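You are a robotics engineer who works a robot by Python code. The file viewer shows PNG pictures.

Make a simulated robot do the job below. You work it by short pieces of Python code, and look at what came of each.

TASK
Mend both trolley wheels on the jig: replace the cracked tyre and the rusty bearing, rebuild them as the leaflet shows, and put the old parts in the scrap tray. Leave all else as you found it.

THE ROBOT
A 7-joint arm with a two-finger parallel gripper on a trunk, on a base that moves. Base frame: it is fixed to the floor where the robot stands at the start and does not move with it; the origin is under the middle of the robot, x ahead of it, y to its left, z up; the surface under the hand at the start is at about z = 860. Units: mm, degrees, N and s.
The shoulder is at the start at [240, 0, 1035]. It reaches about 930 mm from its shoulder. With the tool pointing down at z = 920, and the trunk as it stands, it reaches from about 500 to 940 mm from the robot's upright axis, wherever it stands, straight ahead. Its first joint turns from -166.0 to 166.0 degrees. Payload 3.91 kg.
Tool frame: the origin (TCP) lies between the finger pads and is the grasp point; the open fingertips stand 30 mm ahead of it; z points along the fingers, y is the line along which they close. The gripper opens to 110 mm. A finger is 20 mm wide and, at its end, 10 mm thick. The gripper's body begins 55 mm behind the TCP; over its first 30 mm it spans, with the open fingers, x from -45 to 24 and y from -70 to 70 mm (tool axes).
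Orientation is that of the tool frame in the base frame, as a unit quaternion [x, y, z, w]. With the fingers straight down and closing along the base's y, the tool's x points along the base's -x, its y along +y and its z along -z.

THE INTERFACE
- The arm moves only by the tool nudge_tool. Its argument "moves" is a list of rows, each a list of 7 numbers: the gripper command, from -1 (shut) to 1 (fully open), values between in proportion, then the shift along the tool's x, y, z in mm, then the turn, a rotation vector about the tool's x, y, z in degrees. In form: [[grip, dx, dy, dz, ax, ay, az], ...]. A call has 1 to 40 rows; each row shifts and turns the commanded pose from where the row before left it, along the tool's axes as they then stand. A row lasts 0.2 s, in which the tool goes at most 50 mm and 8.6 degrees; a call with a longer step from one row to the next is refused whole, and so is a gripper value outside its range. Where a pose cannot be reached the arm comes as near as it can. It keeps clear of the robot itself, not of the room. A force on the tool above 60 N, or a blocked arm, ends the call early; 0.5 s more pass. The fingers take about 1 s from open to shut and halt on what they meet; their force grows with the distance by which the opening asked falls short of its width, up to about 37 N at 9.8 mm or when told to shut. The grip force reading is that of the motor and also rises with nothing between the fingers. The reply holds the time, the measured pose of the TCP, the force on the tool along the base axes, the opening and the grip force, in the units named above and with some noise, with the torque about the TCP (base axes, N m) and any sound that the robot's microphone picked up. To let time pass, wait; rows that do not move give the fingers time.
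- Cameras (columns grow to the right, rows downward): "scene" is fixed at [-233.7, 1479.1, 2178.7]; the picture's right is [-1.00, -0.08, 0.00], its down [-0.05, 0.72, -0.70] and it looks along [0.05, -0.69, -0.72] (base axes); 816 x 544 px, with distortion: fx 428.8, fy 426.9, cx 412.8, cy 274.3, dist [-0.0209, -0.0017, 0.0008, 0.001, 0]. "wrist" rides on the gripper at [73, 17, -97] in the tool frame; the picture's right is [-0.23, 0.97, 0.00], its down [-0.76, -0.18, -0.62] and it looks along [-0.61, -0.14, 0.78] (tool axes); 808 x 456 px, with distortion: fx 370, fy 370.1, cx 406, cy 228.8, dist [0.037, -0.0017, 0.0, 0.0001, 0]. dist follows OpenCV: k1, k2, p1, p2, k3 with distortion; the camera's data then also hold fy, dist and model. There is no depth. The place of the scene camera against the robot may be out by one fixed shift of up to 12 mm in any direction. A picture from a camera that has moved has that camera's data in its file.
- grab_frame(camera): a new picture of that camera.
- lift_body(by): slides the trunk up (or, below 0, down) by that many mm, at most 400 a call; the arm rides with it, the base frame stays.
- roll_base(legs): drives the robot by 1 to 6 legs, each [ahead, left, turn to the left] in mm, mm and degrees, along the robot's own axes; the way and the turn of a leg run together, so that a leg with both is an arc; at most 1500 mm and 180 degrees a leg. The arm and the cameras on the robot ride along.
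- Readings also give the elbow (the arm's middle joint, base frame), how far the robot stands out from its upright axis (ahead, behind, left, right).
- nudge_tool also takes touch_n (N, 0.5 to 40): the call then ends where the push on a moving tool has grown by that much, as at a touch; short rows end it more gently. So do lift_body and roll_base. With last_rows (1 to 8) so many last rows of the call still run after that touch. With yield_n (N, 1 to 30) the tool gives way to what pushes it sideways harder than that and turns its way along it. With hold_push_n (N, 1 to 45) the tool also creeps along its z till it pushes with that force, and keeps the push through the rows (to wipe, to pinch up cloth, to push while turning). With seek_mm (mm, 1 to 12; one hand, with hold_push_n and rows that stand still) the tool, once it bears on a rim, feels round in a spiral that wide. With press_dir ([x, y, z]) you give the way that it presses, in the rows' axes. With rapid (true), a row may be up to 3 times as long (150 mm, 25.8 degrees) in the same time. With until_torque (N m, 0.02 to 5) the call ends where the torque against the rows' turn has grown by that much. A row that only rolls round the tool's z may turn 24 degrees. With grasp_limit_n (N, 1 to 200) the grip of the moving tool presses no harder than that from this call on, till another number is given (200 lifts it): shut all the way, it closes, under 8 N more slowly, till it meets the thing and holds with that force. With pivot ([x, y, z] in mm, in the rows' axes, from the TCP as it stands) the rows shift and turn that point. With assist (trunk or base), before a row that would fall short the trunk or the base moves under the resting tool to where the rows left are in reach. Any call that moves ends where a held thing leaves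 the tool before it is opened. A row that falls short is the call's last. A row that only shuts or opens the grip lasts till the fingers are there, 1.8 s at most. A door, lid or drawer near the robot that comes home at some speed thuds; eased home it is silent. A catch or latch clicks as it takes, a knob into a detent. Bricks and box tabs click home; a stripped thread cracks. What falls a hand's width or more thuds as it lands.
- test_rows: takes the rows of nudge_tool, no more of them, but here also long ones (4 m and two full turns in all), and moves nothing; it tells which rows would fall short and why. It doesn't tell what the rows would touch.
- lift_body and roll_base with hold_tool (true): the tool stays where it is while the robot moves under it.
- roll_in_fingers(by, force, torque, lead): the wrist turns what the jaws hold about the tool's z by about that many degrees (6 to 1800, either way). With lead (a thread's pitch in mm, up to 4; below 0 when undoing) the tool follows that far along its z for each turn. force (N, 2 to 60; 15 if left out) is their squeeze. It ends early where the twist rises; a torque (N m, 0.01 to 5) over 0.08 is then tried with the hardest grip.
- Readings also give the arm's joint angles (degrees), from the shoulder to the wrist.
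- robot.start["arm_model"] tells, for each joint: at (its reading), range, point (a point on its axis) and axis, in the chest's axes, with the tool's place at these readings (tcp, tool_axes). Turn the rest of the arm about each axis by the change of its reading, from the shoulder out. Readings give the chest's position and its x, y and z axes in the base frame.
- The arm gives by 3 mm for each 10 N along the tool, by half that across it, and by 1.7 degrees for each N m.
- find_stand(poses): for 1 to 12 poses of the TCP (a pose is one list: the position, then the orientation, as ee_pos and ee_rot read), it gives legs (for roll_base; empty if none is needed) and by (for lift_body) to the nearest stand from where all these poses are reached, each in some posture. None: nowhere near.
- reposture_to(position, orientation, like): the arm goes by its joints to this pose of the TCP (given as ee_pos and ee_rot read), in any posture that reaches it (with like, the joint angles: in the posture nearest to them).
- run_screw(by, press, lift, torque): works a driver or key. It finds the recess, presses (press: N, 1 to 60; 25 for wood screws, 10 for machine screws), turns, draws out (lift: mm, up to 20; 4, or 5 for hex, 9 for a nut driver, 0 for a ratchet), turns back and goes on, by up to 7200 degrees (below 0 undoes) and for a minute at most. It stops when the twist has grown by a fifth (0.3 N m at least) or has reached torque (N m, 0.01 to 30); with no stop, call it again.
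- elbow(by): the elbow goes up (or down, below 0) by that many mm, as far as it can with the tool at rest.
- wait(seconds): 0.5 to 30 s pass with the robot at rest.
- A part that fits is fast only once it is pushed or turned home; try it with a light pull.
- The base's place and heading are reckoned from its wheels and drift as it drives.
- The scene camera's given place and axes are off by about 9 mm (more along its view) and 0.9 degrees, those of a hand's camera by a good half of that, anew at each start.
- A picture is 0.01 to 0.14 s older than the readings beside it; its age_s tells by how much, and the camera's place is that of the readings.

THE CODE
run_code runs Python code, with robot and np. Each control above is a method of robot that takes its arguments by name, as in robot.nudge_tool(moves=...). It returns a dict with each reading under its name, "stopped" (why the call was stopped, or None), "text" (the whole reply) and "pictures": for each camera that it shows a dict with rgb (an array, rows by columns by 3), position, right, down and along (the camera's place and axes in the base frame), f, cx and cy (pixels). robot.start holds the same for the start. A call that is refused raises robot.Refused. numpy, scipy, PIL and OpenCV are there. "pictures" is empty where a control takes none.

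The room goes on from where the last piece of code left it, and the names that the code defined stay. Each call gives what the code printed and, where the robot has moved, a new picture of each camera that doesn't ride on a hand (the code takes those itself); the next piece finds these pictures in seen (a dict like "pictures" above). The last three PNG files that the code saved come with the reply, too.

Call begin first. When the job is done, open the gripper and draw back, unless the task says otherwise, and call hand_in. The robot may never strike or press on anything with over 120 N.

Request:
begin()

```text
The code runs in /workdir/runs/start0.
t: 0.0
ee_pos: [550.2, 68.9, 1133.1]
ee_rot: [0.0, 1.0, 0.0, 0.0]
contact_force: [0.0, -0.2, -0.7]
ft_torque: [-0.02, -0.03, 0.0]
finger_gap: 110.4
grip_force: 0.0
joint angles: [51.1, 108.8, -49.9, 116.4, -52.3, 113.8, -99.6]
elbow: [470.1, -243.9, 1173.1]
trunk travel left (down, up): [-550.0, 132.0]
robot x, y, heading: [-0.9, -1.4, 0.1]
stands out: [596.0, 340.0, 340.0, 340.0]
chest position: [140.4, 0.2, 1036.0]
chest axes: [[1.0, 0.0, 0.0], [0.0, 1.0, 0.0], [0.0, 0.0, 1.0]]
at 0 s; pictures: scene
```

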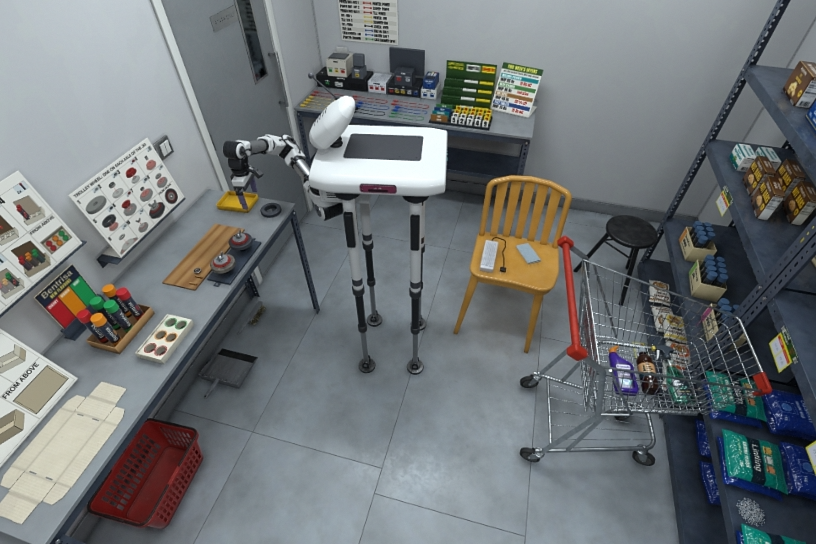

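```python
from PIL import Image
import cv2, json
print(robot.start.keys())
print(robot.start['arm_model'])
s=robot.start['pictures']['scene']
print({k:v for k,v in s.items() if k!='rgb'})
r=robot.grab_frame(camera='wrist')
print(r['text'])
w=r['pictures']['wrist']
print({k:v for k,v in w.items() if k!='rgb'})
Image.fromarray(w['rgb']).save('w.png')
Image.fromarray(s['rgb'][120:330,40:320]).resize((1120,840),Image.LANCZOS).save('s.png')
```

```text
dict_keys(['stopped', 'text', 't', 'ee_pos', 'ee_rot', 'contact_force', 'ft_torque', 'finger_gap', 'grip_force', 'joint angles', 'elbow', 'trunk travel left (down, up)', 'robot x, y, heading', 'stands out', 'chest position', 'chest axes', 'pictures', 'arm_model'])
{'at': [51.11, 108.83, -49.86, 116.36, -52.28, 113.8, -99.6], 'range': [[-164.0, 164.0], [-66.0, 124.0], [-147.0, 147.0], [2.0, 147.0], [-164.0, 164.0], [-115.0, 115.0], [-172.0, 172.0]], 'point': [[100.0, 0.0, 100.0], [100.0, 0.0, 0.0], [164.2, -79.6, 34.9], [330.3, -242.6, 137.7], [373.9, -151.9, 204.0], [411.2, 69.0, 302.7], [411.2, 69.0, 232.7]], 'axis': [[0.0, 0.0, -1.0], [-0.7784, -0.6278, 0.0], [0.5942, -0.7367, 0.3228], [-0.6567, -0.2127, 0.7236], [0.1523, 0.9022, 0.4034], [-0.986, 0.1666, -0.0004], [0.0004, -0.0002, -1.0]], 'slides': [False, False, False, False, False, False, False], 'tcp': [411.3, 69.0, 97.7], 'tool_axes': [[-1.0, -0.0002, -0.0004], [-0.0002, 1.0, -0.0002], [0.0004, -0.0002, -1.0]]}
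{'position': array([-233.7, 1479.1, 2178.7]), 'right': array([-0.9972, -0.0754,  0.    ]), 'down': array([-0.0541,  0.7162, -0.6958]), 'along': array([ 0.0524, -0.6938, -0.7183]), 'f': 428.8, 'cx': 412.8, 'cy': 274.3, 'fy': 426.9, 'dist': array([-0.0209, -0.0017,  0.0008,  0.001 ,  0.    ]), 'model': 'radial', 'age_s': 0.04}
taken
{'position': array([ 478.2,   86.9, 1230.1]), 'right': array([0.2252, 0.9743, 0.0013]), 'down': array([ 0.761 , -0.1768,  0.6242]), 'along': array([ 0.6084, -0.1396, -0.7812]), 'f': 370.0, 'cx': 406.0, 'cy': 228.8, 'fy': 370.1, 'dist': array([ 0.037 , -0.0017,  0.    ,  0.0001,  0.    ]), 'model': 'radial', 'age_s': 0.024}
at 0 s; pictures: w.png, s.png
```

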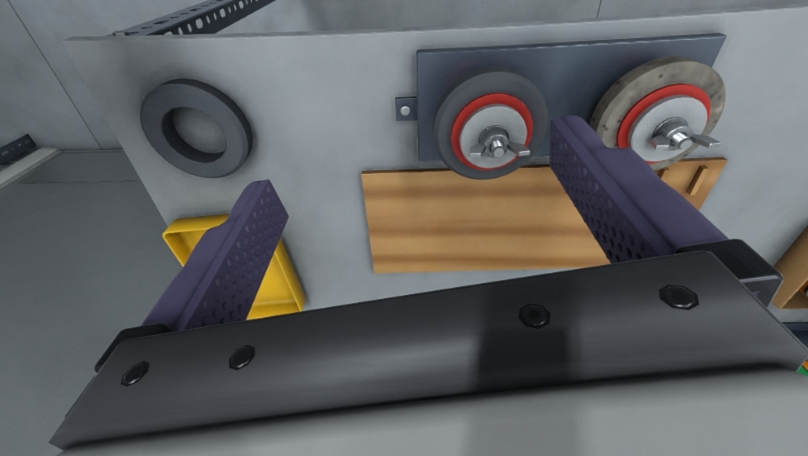

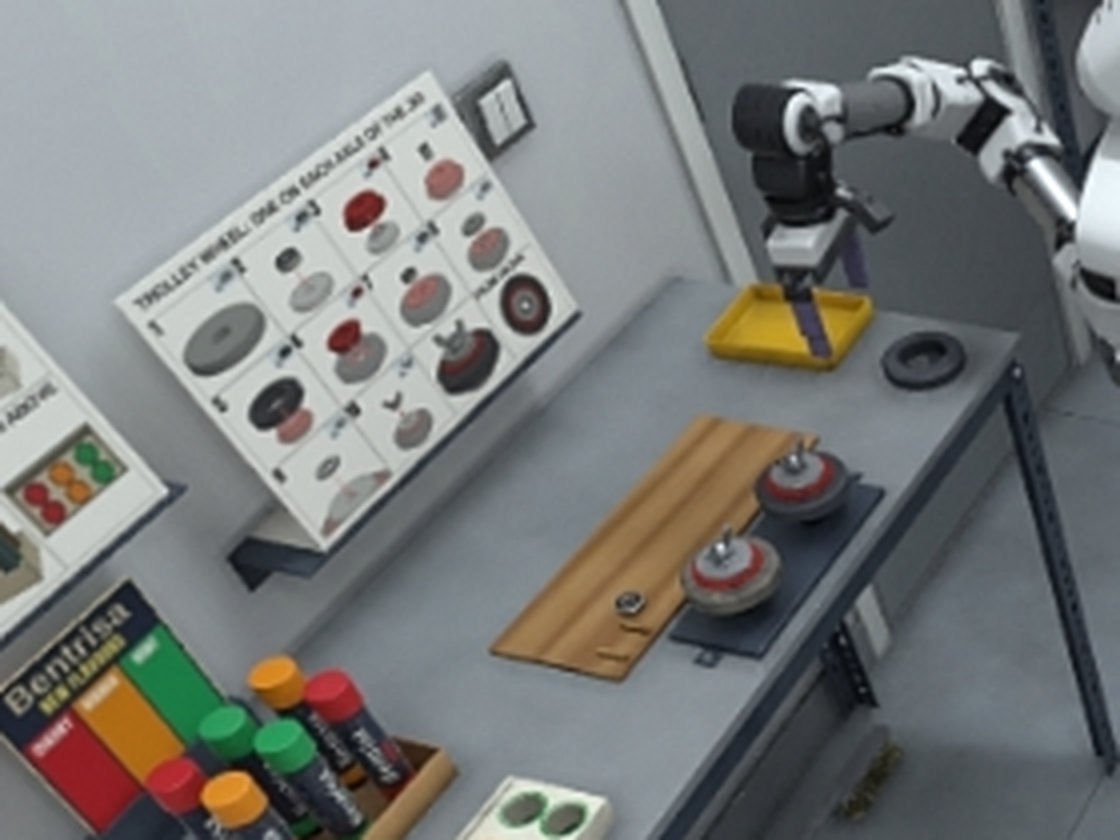

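```python
from scipy.spatial.transform import Rotation as Rot, Slerp
import time
np.set_printoptions(precision=2,suppress=True)
def ray(c,u,v):
    K=np.array([[c['f'],0,c['cx']],[0,c['fy'],c['cy']],[0,0,1]])
    p=cv2.undistortPoints(np.array([[[u,v]]],float),K,np.array(c['dist'],float))[0,0]
    d=p[0]*np.array(c['right'])+p[1]*np.array(c['down'])+np.array(c['along'])
    return np.array(c['position'],float),d/np.linalg.norm(d)
def onz(c,u,v,z):
    o,d=ray(c,u,v); return o+d*(z-o[2])/d[2]
def proj(c,P):
    P=np.atleast_2d(np.array(P,float))-c['position']
    Q=np.stack([P@c['right'],P@c['down'],P@c['along']],1)
    K=np.array([[c['f'],0,c['cx']],[0,c['fy'],c['cy']],[0,0,1]])
    return cv2.projectPoints(Q,np.zeros(3),np.zeros(3),K,np.array(c['dist'],float))[0][:,0]
def tri(obs):
    A=np.zeros((3,3));b=np.zeros(3)
    for c,u,v in obs:
        o,d=ray(c,u,v);M=np.eye(3)-np.outer(d,d);A+=M;b+=M@o
    P=np.linalg.solve(A,b)
    return P,[np.round(proj(c,P)[0]-[u,v],1) for c,u,v in obs]
s0=s;w0=w
for n,(u,v) in dict(w1=(498,148),w2=(680,138)).items(): print(n,onz(w,u,v,930))
for n,(u,v) in dict(tyre=(196,128),b1=(362,172),b2=(375,273),b3=(726,158),tray=(165,235),tray2=(303,305),j1=(417,50),j2=(724,35),corner=(66,38)).items(): print(n,onz(w,u,v,865))
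def S(x,y): return (40+x/4,120+y/4)
print(tri([(w,498,148),(s,*S(797,455))]),tri([(w,680,138),(s,*S(724,545))]),tri([(w,196,125),(s,*S(923,355))]))
for p in [(325,550),(580,312),(115,300),(430,70)]:
    for z in (950,1000,1100,1200,1300): print(p,onz(s,*S(*p),z))
print(onz(s,*S(670,275),860),onz(s,*S(270,650),860))
```

```text
w1 [641.48 132.77 930.  ]
w2 [668.17 283.49 930.  ]
tyre [ 585.05 -158.22  865.  ]
b1 [671.79  -8.1  865.  ]
b2 [829.63 -38.24 865.  ]
b3 [745.5  377.69 865.  ]
tray [ 703.59 -276.38  865.  ]
tray2 [ 870.33 -162.19  865.  ]
j1 [562.85  78.04 865.  ]
j2 [614.78 339.98 865.  ]
corner [ 488.25 -219.01  865.  ]
(array([620.64, 126.63, 972.87]), [array([0.8, 2.8]), array([0.5, 0.2])]) (array([650.43, 262.61, 963.85]), [array([0.8, 4. ]), array([0.8, 0.3])]) (array([ 564.08, -109.09,  934.3 ]), [array([2.4, 1.6]), array([ 0.4, -0.1])])
(325, 550) [1085.46  285.36  950.  ]
(325, 550) [1031.78  333.94 1000.  ]
(325, 550) [ 924.41  431.09 1100.  ]
(325, 550) [ 817.05  528.24 1200.  ]
(325, 550) [ 709.69  625.4  1300.  ]
(580, 312) [1003.1  -143.28  950.  ]
(580, 312) [ 952.77  -77.26 1000.  ]
(580, 312) [ 852.11   54.78 1100.  ]
(580, 312) [ 751.45  186.82 1200.  ]
(580, 312) [ 650.79  318.86 1300.  ]
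(115, 300) [1605.59 -130.23  950.  ]
(115, 300) [1530.74  -64.74 1000.  ]
(115, 300) [1381.05   66.24 1100.  ]
(115, 300) [1231.36  197.22 1200.  ]
(115, 300) [1081.66  328.19 1300.  ]
(430, 70) [1502.12 -715.8   950.  ]
(430, 70) [1431.48 -626.48 1000.  ]
(430, 70) [1290.21 -447.85 1100.  ]
(430, 70) [1148.94 -269.21 1200.  ]
(430, 70) [1007.66  -90.57 1300.  ]
[1009.14 -351.89  860.  ] [1156.26  351.11  860.  ]
at 0 s; pictures: none, as the robot has not moved
```

```python
ST={'r':robot.start,'g':1.0}
def upd(r):
    if 'ee_pos' in r: ST['r']=r
    return r
def pose():
    r=ST['r']; return np.array(r['ee_pos'],float),Rot.from_quat(r['ee_rot'])
def Rdown(yaw=0,pitch=0,roll=0):
    # yaw about base z; pitch>0 tips the fingers toward the (yawed) +x
    return Rot.from_euler('z',yaw,degrees=True)*Rot.from_euler('y',-pitch,degrees=True)*Rot.from_euler('x',roll,degrees=True)*Rot.from_quat([0,1,0,0])
def mkrows(p0,R0,p1,R1,g,step=40,astep=7):
    p0=np.array(p0,float);p1=np.array(p1,float)
    rv=(R0.inv()*R1).as_rotvec()
    n=int(max(1,np.ceil(np.linalg.norm(p1-p0)/step),np.ceil(np.degrees(np.linalg.norm(rv))/astep)))
    rows=[];R=R0
    for i in range(n):
        d=R.inv().apply((p1-p0)/n)
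        rows.append([g,*map(float,d),*map(float,np.degrees(rv)/n)])
        R=R*Rot.from_rotvec(rv/n)
    return rows
def brief(r):
    print('t',r['t'],'pos',r['ee_pos'],'F',r['contact_force'],'T',r['ft_torque'],'gap',r['finger_gap'],'gf',r['grip_force'],'stop',r['stopped'])
def nudge(rows,**k):
    r=upd(robot.nudge_tool(moves=rows,**k)); ST['g']=rows[-1][0]; return r
def goto(p,R=None,g=None,step=40,astep=7,quiet=False,**k):
    p0,R0=pose()
    if R is None:R=R0
    if g is None:g=ST['g']
    rows=mkrows(p0,R0,p,R,g,step,astep)
    for i in range(0,len(rows),40):
        r=nudge(rows[i:i+40],**k)
        if r['stopped']: break
    if not quiet: brief(r)
    return r
def snap(name=None,scale=1,crop=None,flip=False):
    c=robot.grab_frame(camera='wrist')['pictures']['wrist']
    if name: show(c,name,scale,crop,flip)
    return c
def show(c,name,scale=1,crop=None,flip=False):
    im=Image.fromarray(c['rgb'])
    if crop: im=im.crop(crop)
    if scale!=1: im=im.resize((int(im.width*scale),int(im.height*scale)),Image.LANCZOS)
    if flip: im=im.rotate(180)
    im.save(name)
p0,R0=pose()
print(robot.test_rows(moves=mkrows(p0,R0,[800,60,1220],Rdown(-5,48),1))['text'])
r=goto([800,60,1220],Rdown(-5,48));print(r['text'])
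c=snap('w.png',2,flip=True)
```

```text
every row is in reach
t 1.9 pos [801.5, 62.6, 1220.4] F [0.1, -0.1, -0.9] T [0.01, 0.01, -0.01] gap 110.4 gf 0.1 stop None
t: 1.9
ee_pos: [801.5, 62.6, 1220.4]
ee_rot: [0.04, 0.913, -0.02, 0.406]
contact_force: [0.1, -0.1, -0.9]
ft_torque: [0.01, 0.01, -0.01]
finger_gap: 110.4
grip_force: 0.1
joint angles: [44.3, 113.1, -59.0, 97.4, -105.0, 93.8, -120.7]
elbow: [495.7, -206.5, 1189.6]
joints allow a turn about the tool's z of: [300.0, -50.0]
trunk travel left (down, up): [-550.0, 132.0]
robot x, y, heading: [-0.9, -1.4, 0.1]
stands out: [835.0, 340.0, 340.0, 340.0]
chest position: [140.1, 0.9, 1034.7]
chest axes: [[1.0, 0.0, 0.0002], [0.0, 1.0, 0.0], [-0.0002, 0.0, 1.0]]
at 2 s; pictures: scene, w.png
```

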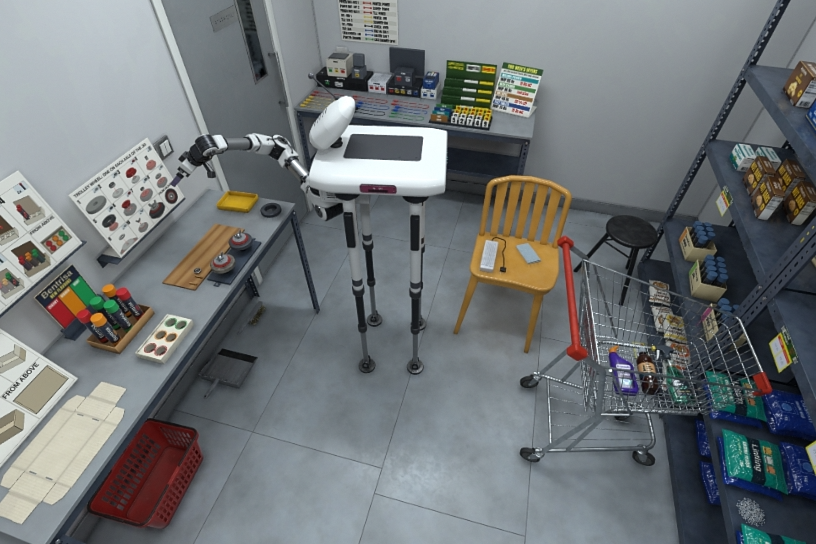

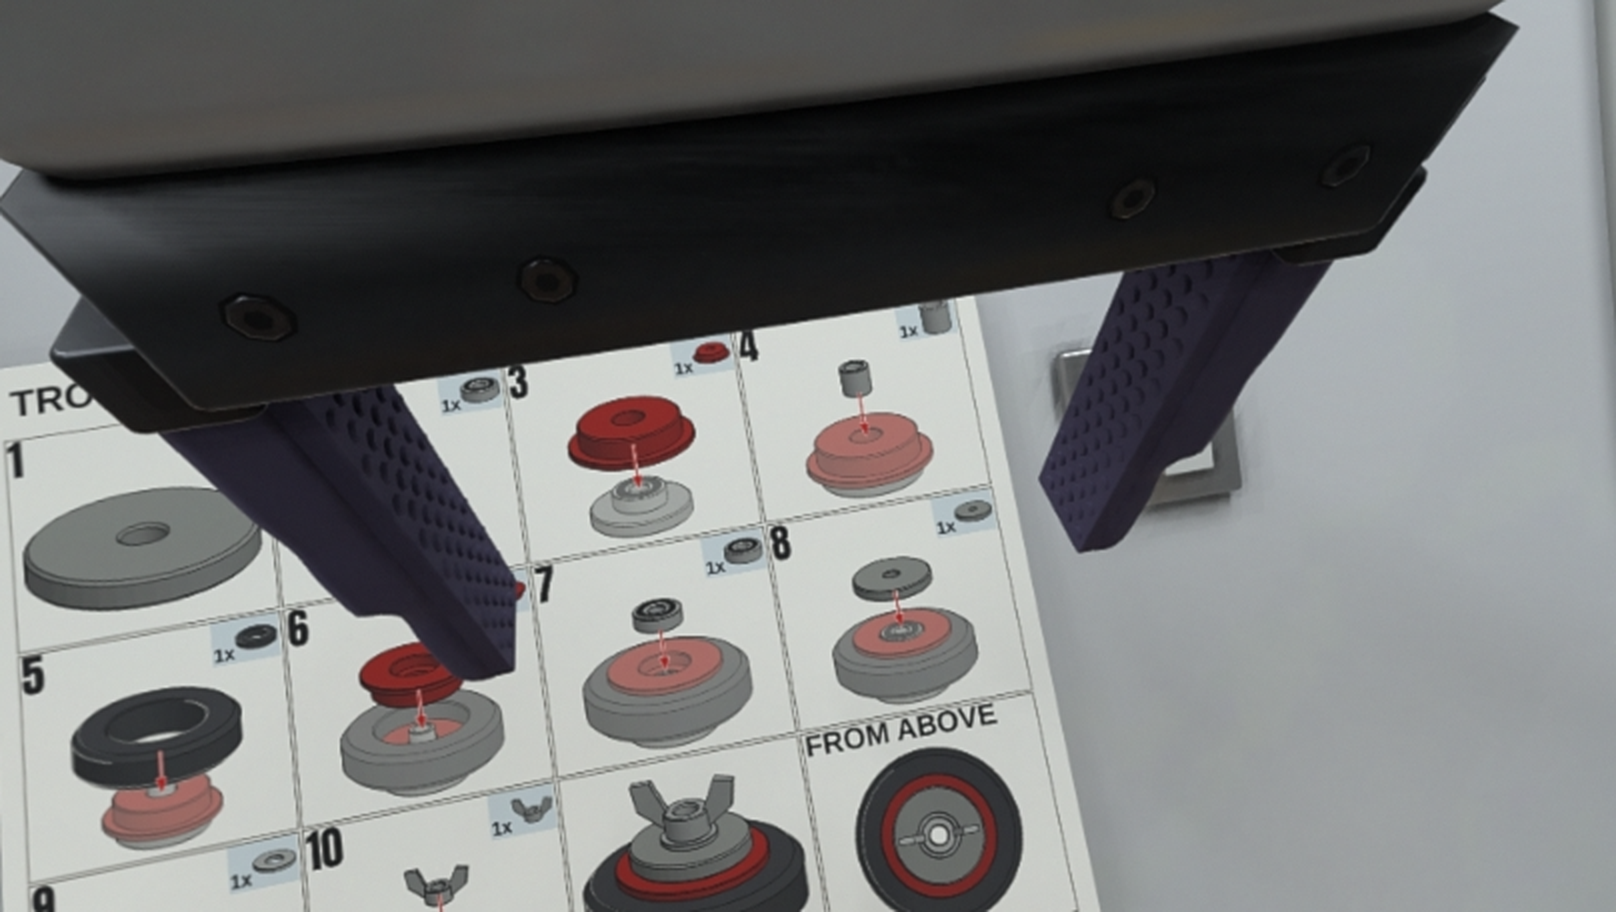

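```python
L1=c
r=goto([830,150,1270],Rdown(0,55))
L2=snap('w.png',2,flip=True)
r=goto([830,150,1150],Rdown(-4,42))
L3=snap('w2.png',2,flip=True)
```

```text
t 3.0 pos [829.6, 149.1, 1269.6] F [1.0, 0.1, 1.0] T [-0.05, -0.04, 0.02] gap 110.4 gf 0.0 stop None
t 4.1 pos [828.4, 151.1, 1151.3] F [0.1, 0.2, 0.7] T [-0.01, 0.04, -0.03] gap 110.4 gf 0.0 stop None
at 4 s; pictures: scene, w.png, w2.png
```

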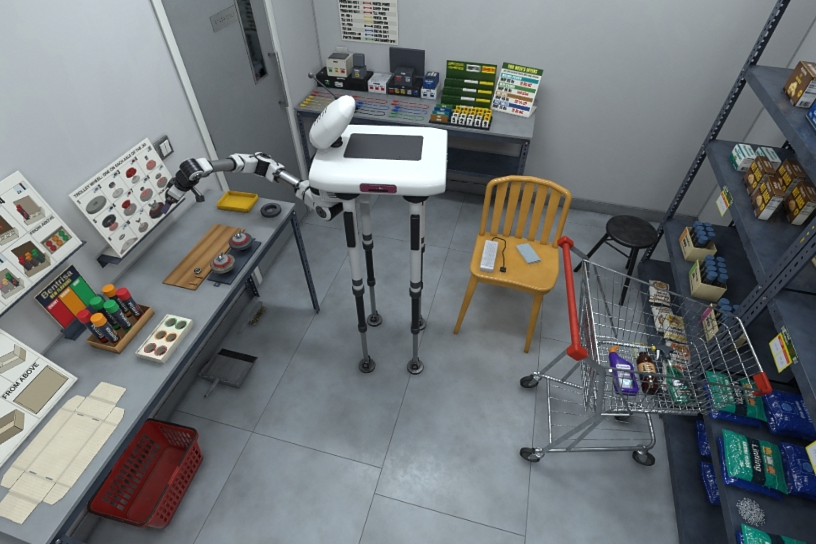

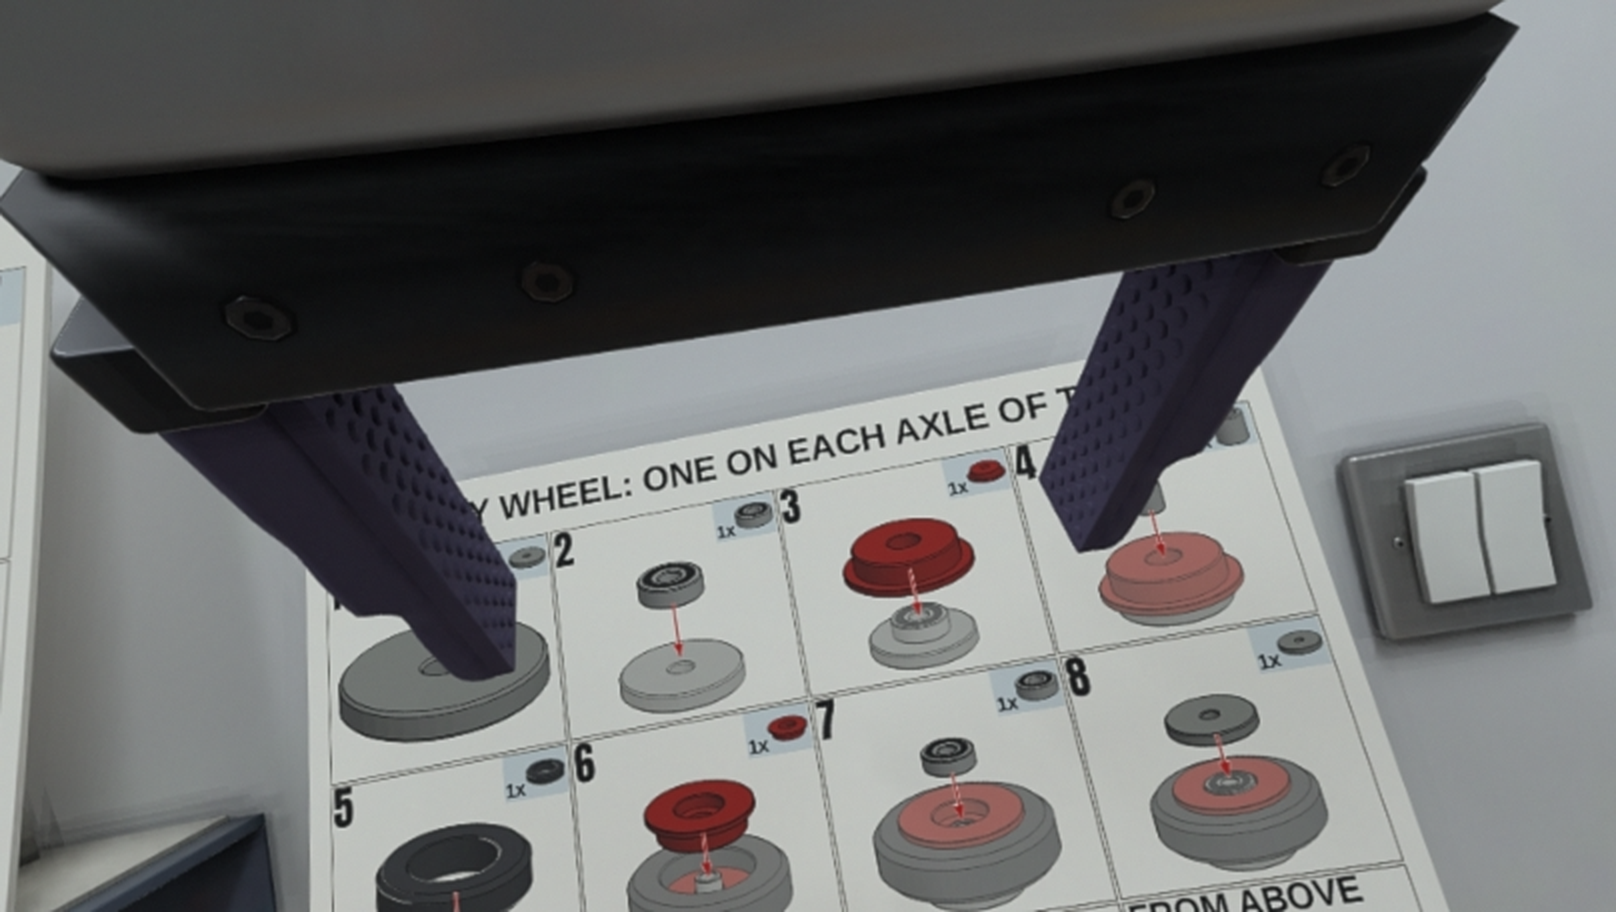

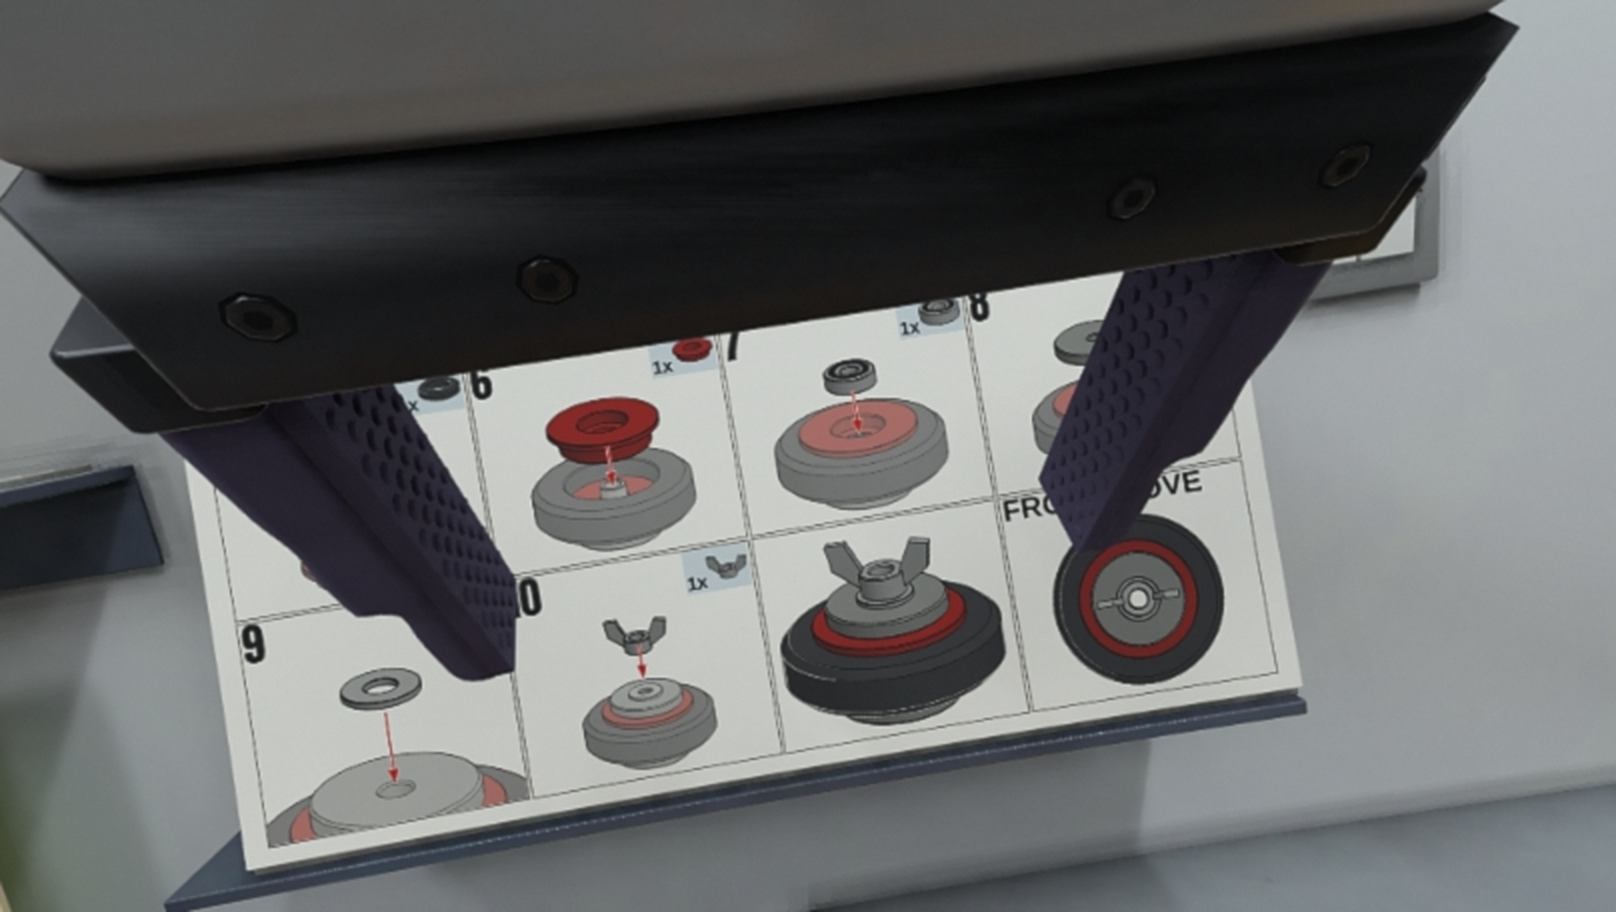

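```python
r=goto([700,200,1130],Rdown(-11,-10))
A1=snap('w.png',2,flip=True)
r=goto([640,270,1060],Rdown(-11,-5))
A2=snap('w2.png',2,flip=True)
r=goto([610,130,1060],Rdown(-11,-5))
A3=snap('w3.png',2,flip=True)
print(r['text'])
```

```text
t 6.3 pos [701.0, 198.1, 1130.3] F [0.2, 1.4, -0.5] T [-0.04, -0.02, -0.01] gap 110.4 gf 0.0 stop None
t 7.4 pos [640.8, 271.7, 1059.0] F [0.1, 0.5, 0.1] T [-0.03, -0.03, 0.01] gap 110.4 gf 0.1 stop None
t 8.7 pos [610.3, 126.6, 1060.7] F [-0.5, -0.4, 0.1] T [0.0, 0.03, -0.01] gap 110.4 gf 0.0 stop None
t: 8.7
ee_pos: [610.3, 126.6, 1060.7]
ee_rot: [0.094, 0.995, 0.007, -0.045]
contact_force: [-0.5, -0.4, 0.1]
ft_torque: [0.0, 0.03, -0.01]
finger_gap: 110.4
grip_force: 0.0
joint angles: [42.4, 108.3, -66.4, 110.6, -58.4, 104.2, -92.5]
elbow: [511.2, -203.2, 1162.7]
joints allow a turn about the tool's z of: [270.0, -80.0]
trunk travel left (down, up): [-550.0, 132.0]
robot x, y, heading: [-0.9, -1.4, 0.1]
stands out: [675.0, 340.0, 340.0, 340.0]
chest position: [140.1, -0.2, 1034.7]
chest axes: [[1.0, 0.0001, 0.0], [-0.0001, 1.0, -0.0001], [0.0, 0.0001, 1.0]]
at 9 s; pictures: scene, w.png, w2.png, w3.png
```

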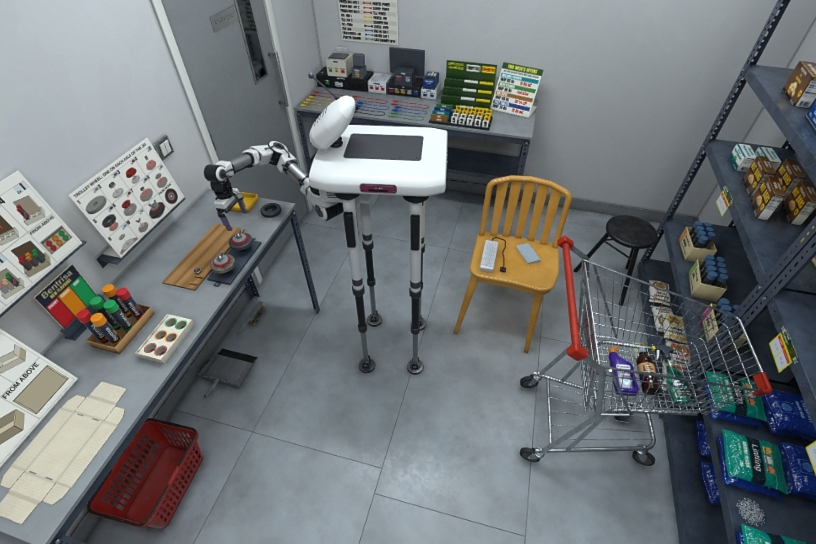

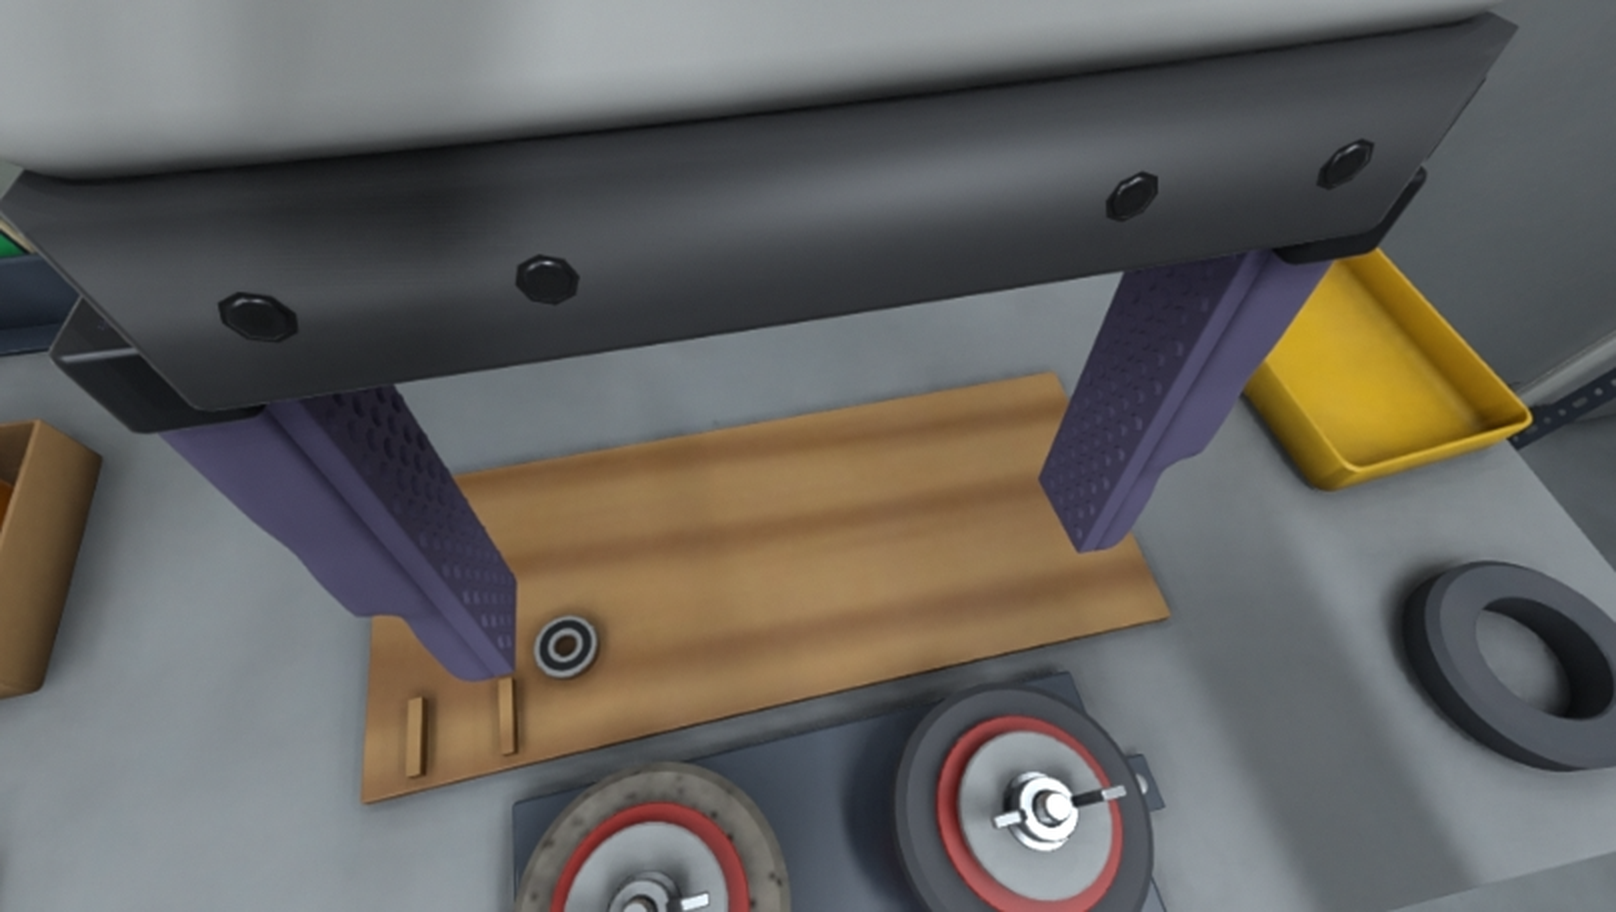

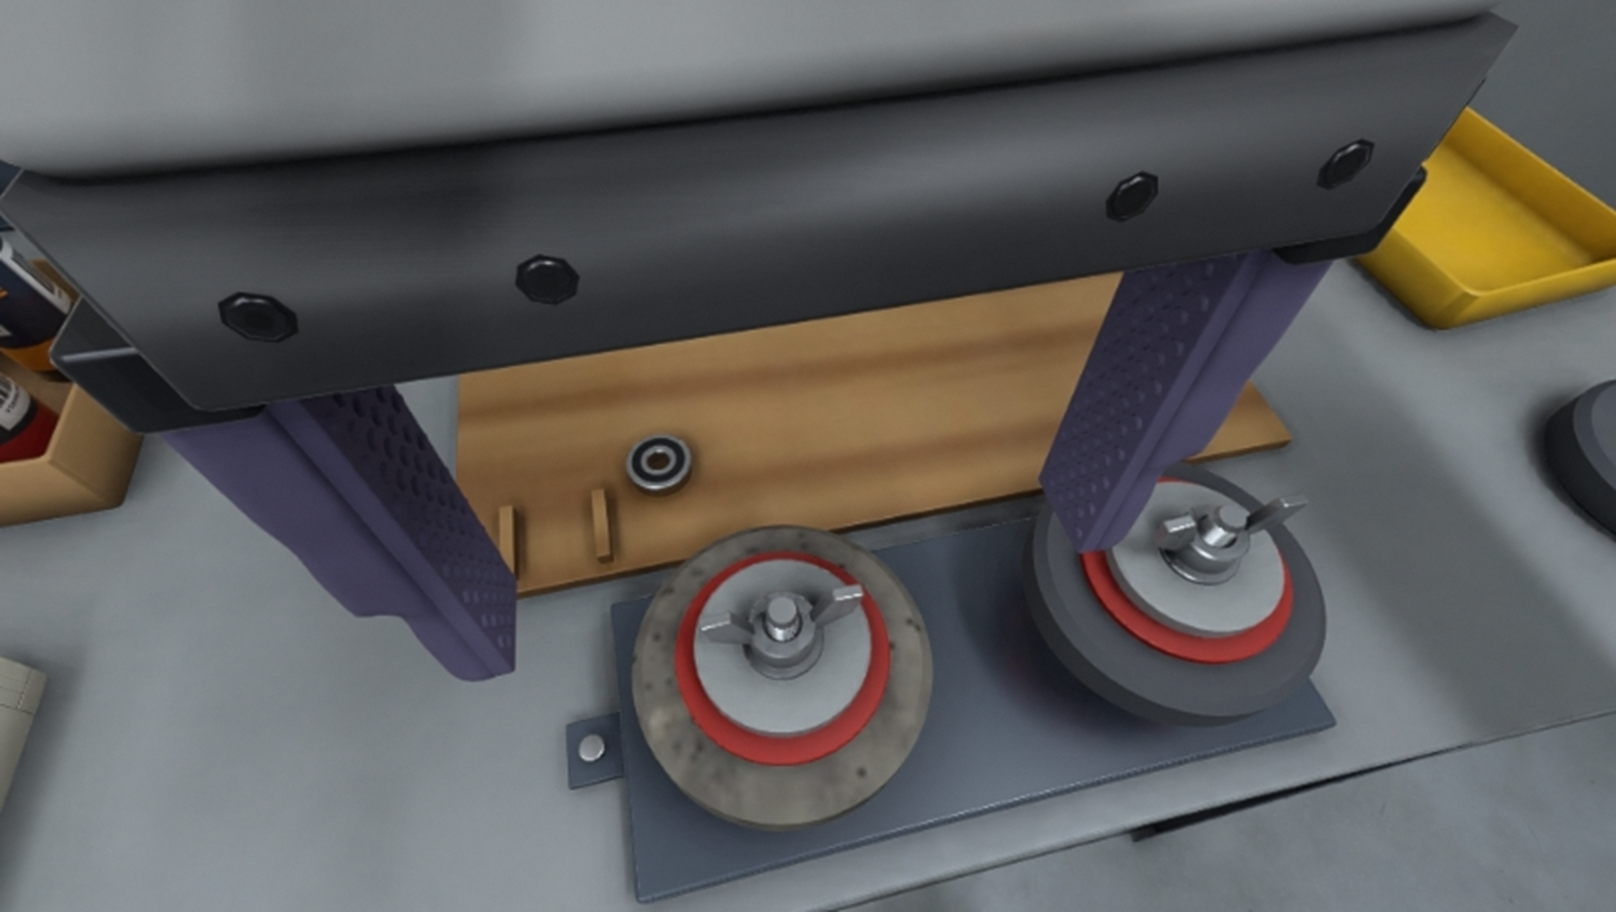

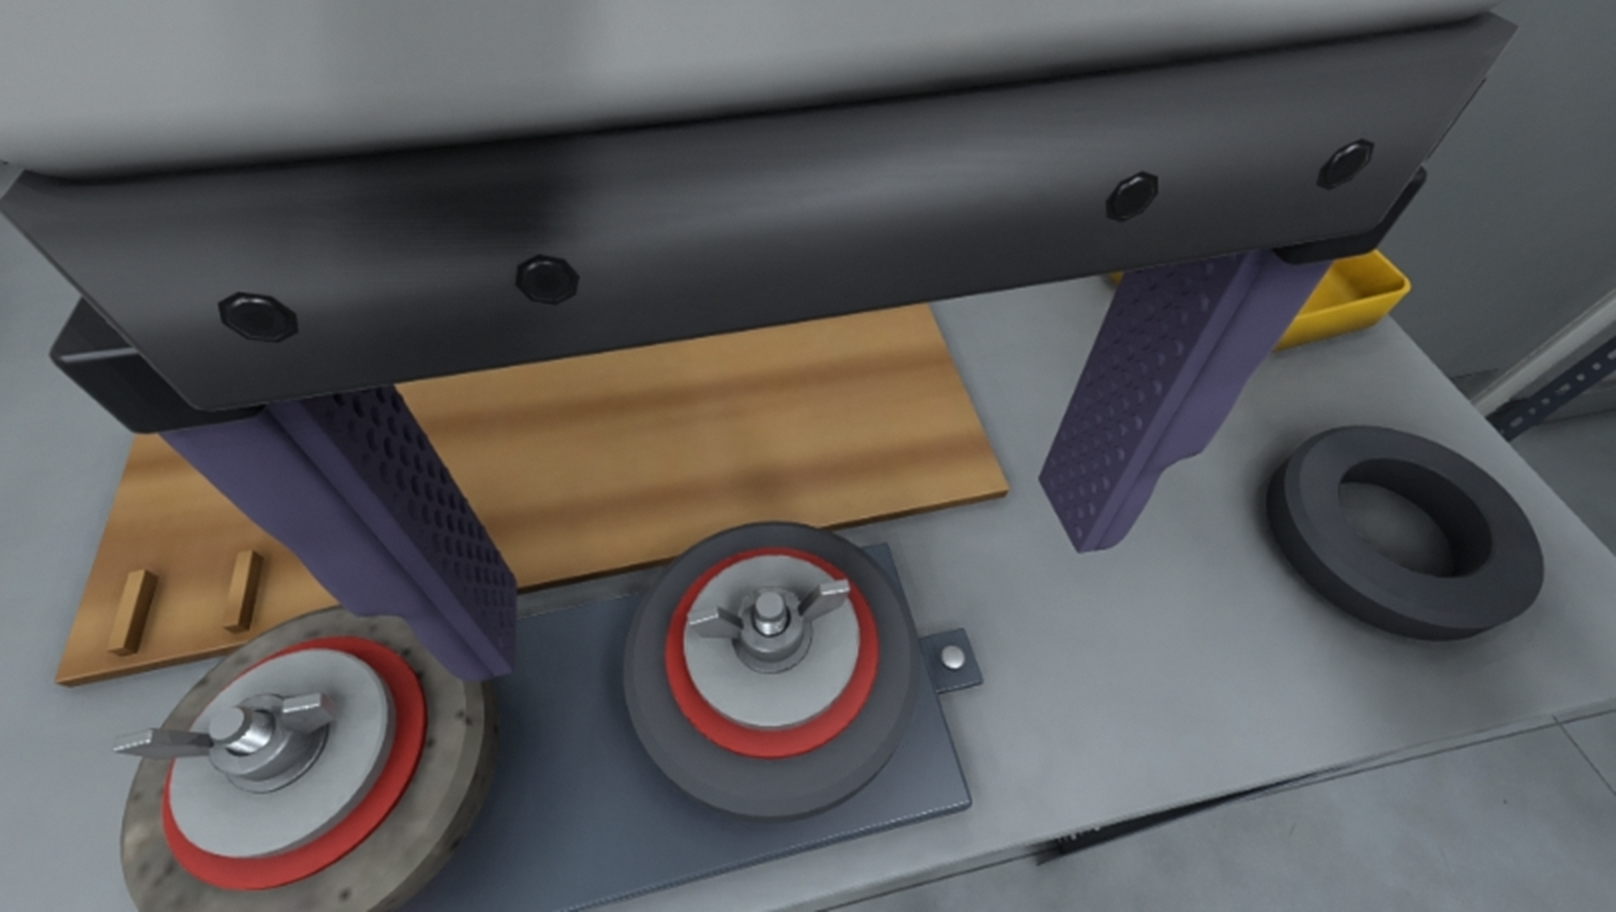

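```python
def F(x,y,s=2): return (807-((x+0.5)/s-0.5),455-((y+0.5)/s-0.5))
print('studA',tri([(A1,*F(1056,808)),(A2,*F(1231,516)),(A3,*F(769,604))]))
print('studB',tri([(A2,*F(782,610)),(A3,*F(226,722))]))
print('bear',tri([(A1,*F(565,646)),(A2,*F(658,460))]))
print('board c',tri([(A1,*F(1169,616)),(A2,*F(1292,438)),(A3,*F(1008,490))]))
print('board c2',tri([(A1,*F(362,802)),(A3,*F(56,682))]))
print('jig c',tri([(A2,*F(1335,722)),(A3,*F(970,803))]))
V=[]
for yaw,p in [(45,[640,180,1060]),(-75,[650,220,1060]),(-135,[670,210,1060])]:
    goto(p,Rdown(yaw,0),astep=8)
    V.append(snap('v%d.png'%len(V),2,flip=True))
```

```text
studA (array([626.22, 128.72, 959.57]), [array([-0.5, -0.4]), array([1.1, 1.5]), array([-0.3, -1.3])])
studB (array([653.23, 269.12, 959.36]), [array([0.3, 1.6]), array([-0. , -1.8])])
bear (array([776.1 , 279.81, 869.46]), [array([ 0., -0.]), array([ 0., -0.])])
board c (array([670.52,  -9.23, 864.19]), [array([-0.4, -0.6]), array([1. , 0.6]), array([-0.4, -0. ])])
board c2 (array([746.3 , 378.95, 863.02]), [array([ 0.4, -0.5]), array([-0.6,  0.5])])
jig c (array([561.52,  78.78, 868.83]), [array([0.7, 1.2]), array([-0.4, -1.3])])
t 10.6 pos [640.8, 179.5, 1059.4] F [-0.7, -0.5, -0.4] T [0.02, -0.02, 0.01] gap 110.4 gf 0.2 stop None
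t 14.0 pos [646.8, 221.7, 1059.9] F [-1.1, 0.6, -0.2] T [0.01, -0.02, 0.0] gap 110.4 gf 0.0 stop None
t 16.0 pos [671.0, 210.9, 1059.1] F [0.3, 0.4, 0.1] T [-0.01, -0.05, 0.03] gap 110.4 gf 0.0 stop None
at 16 s; pictures: scene, v0.png, v1.png, v2.png
```

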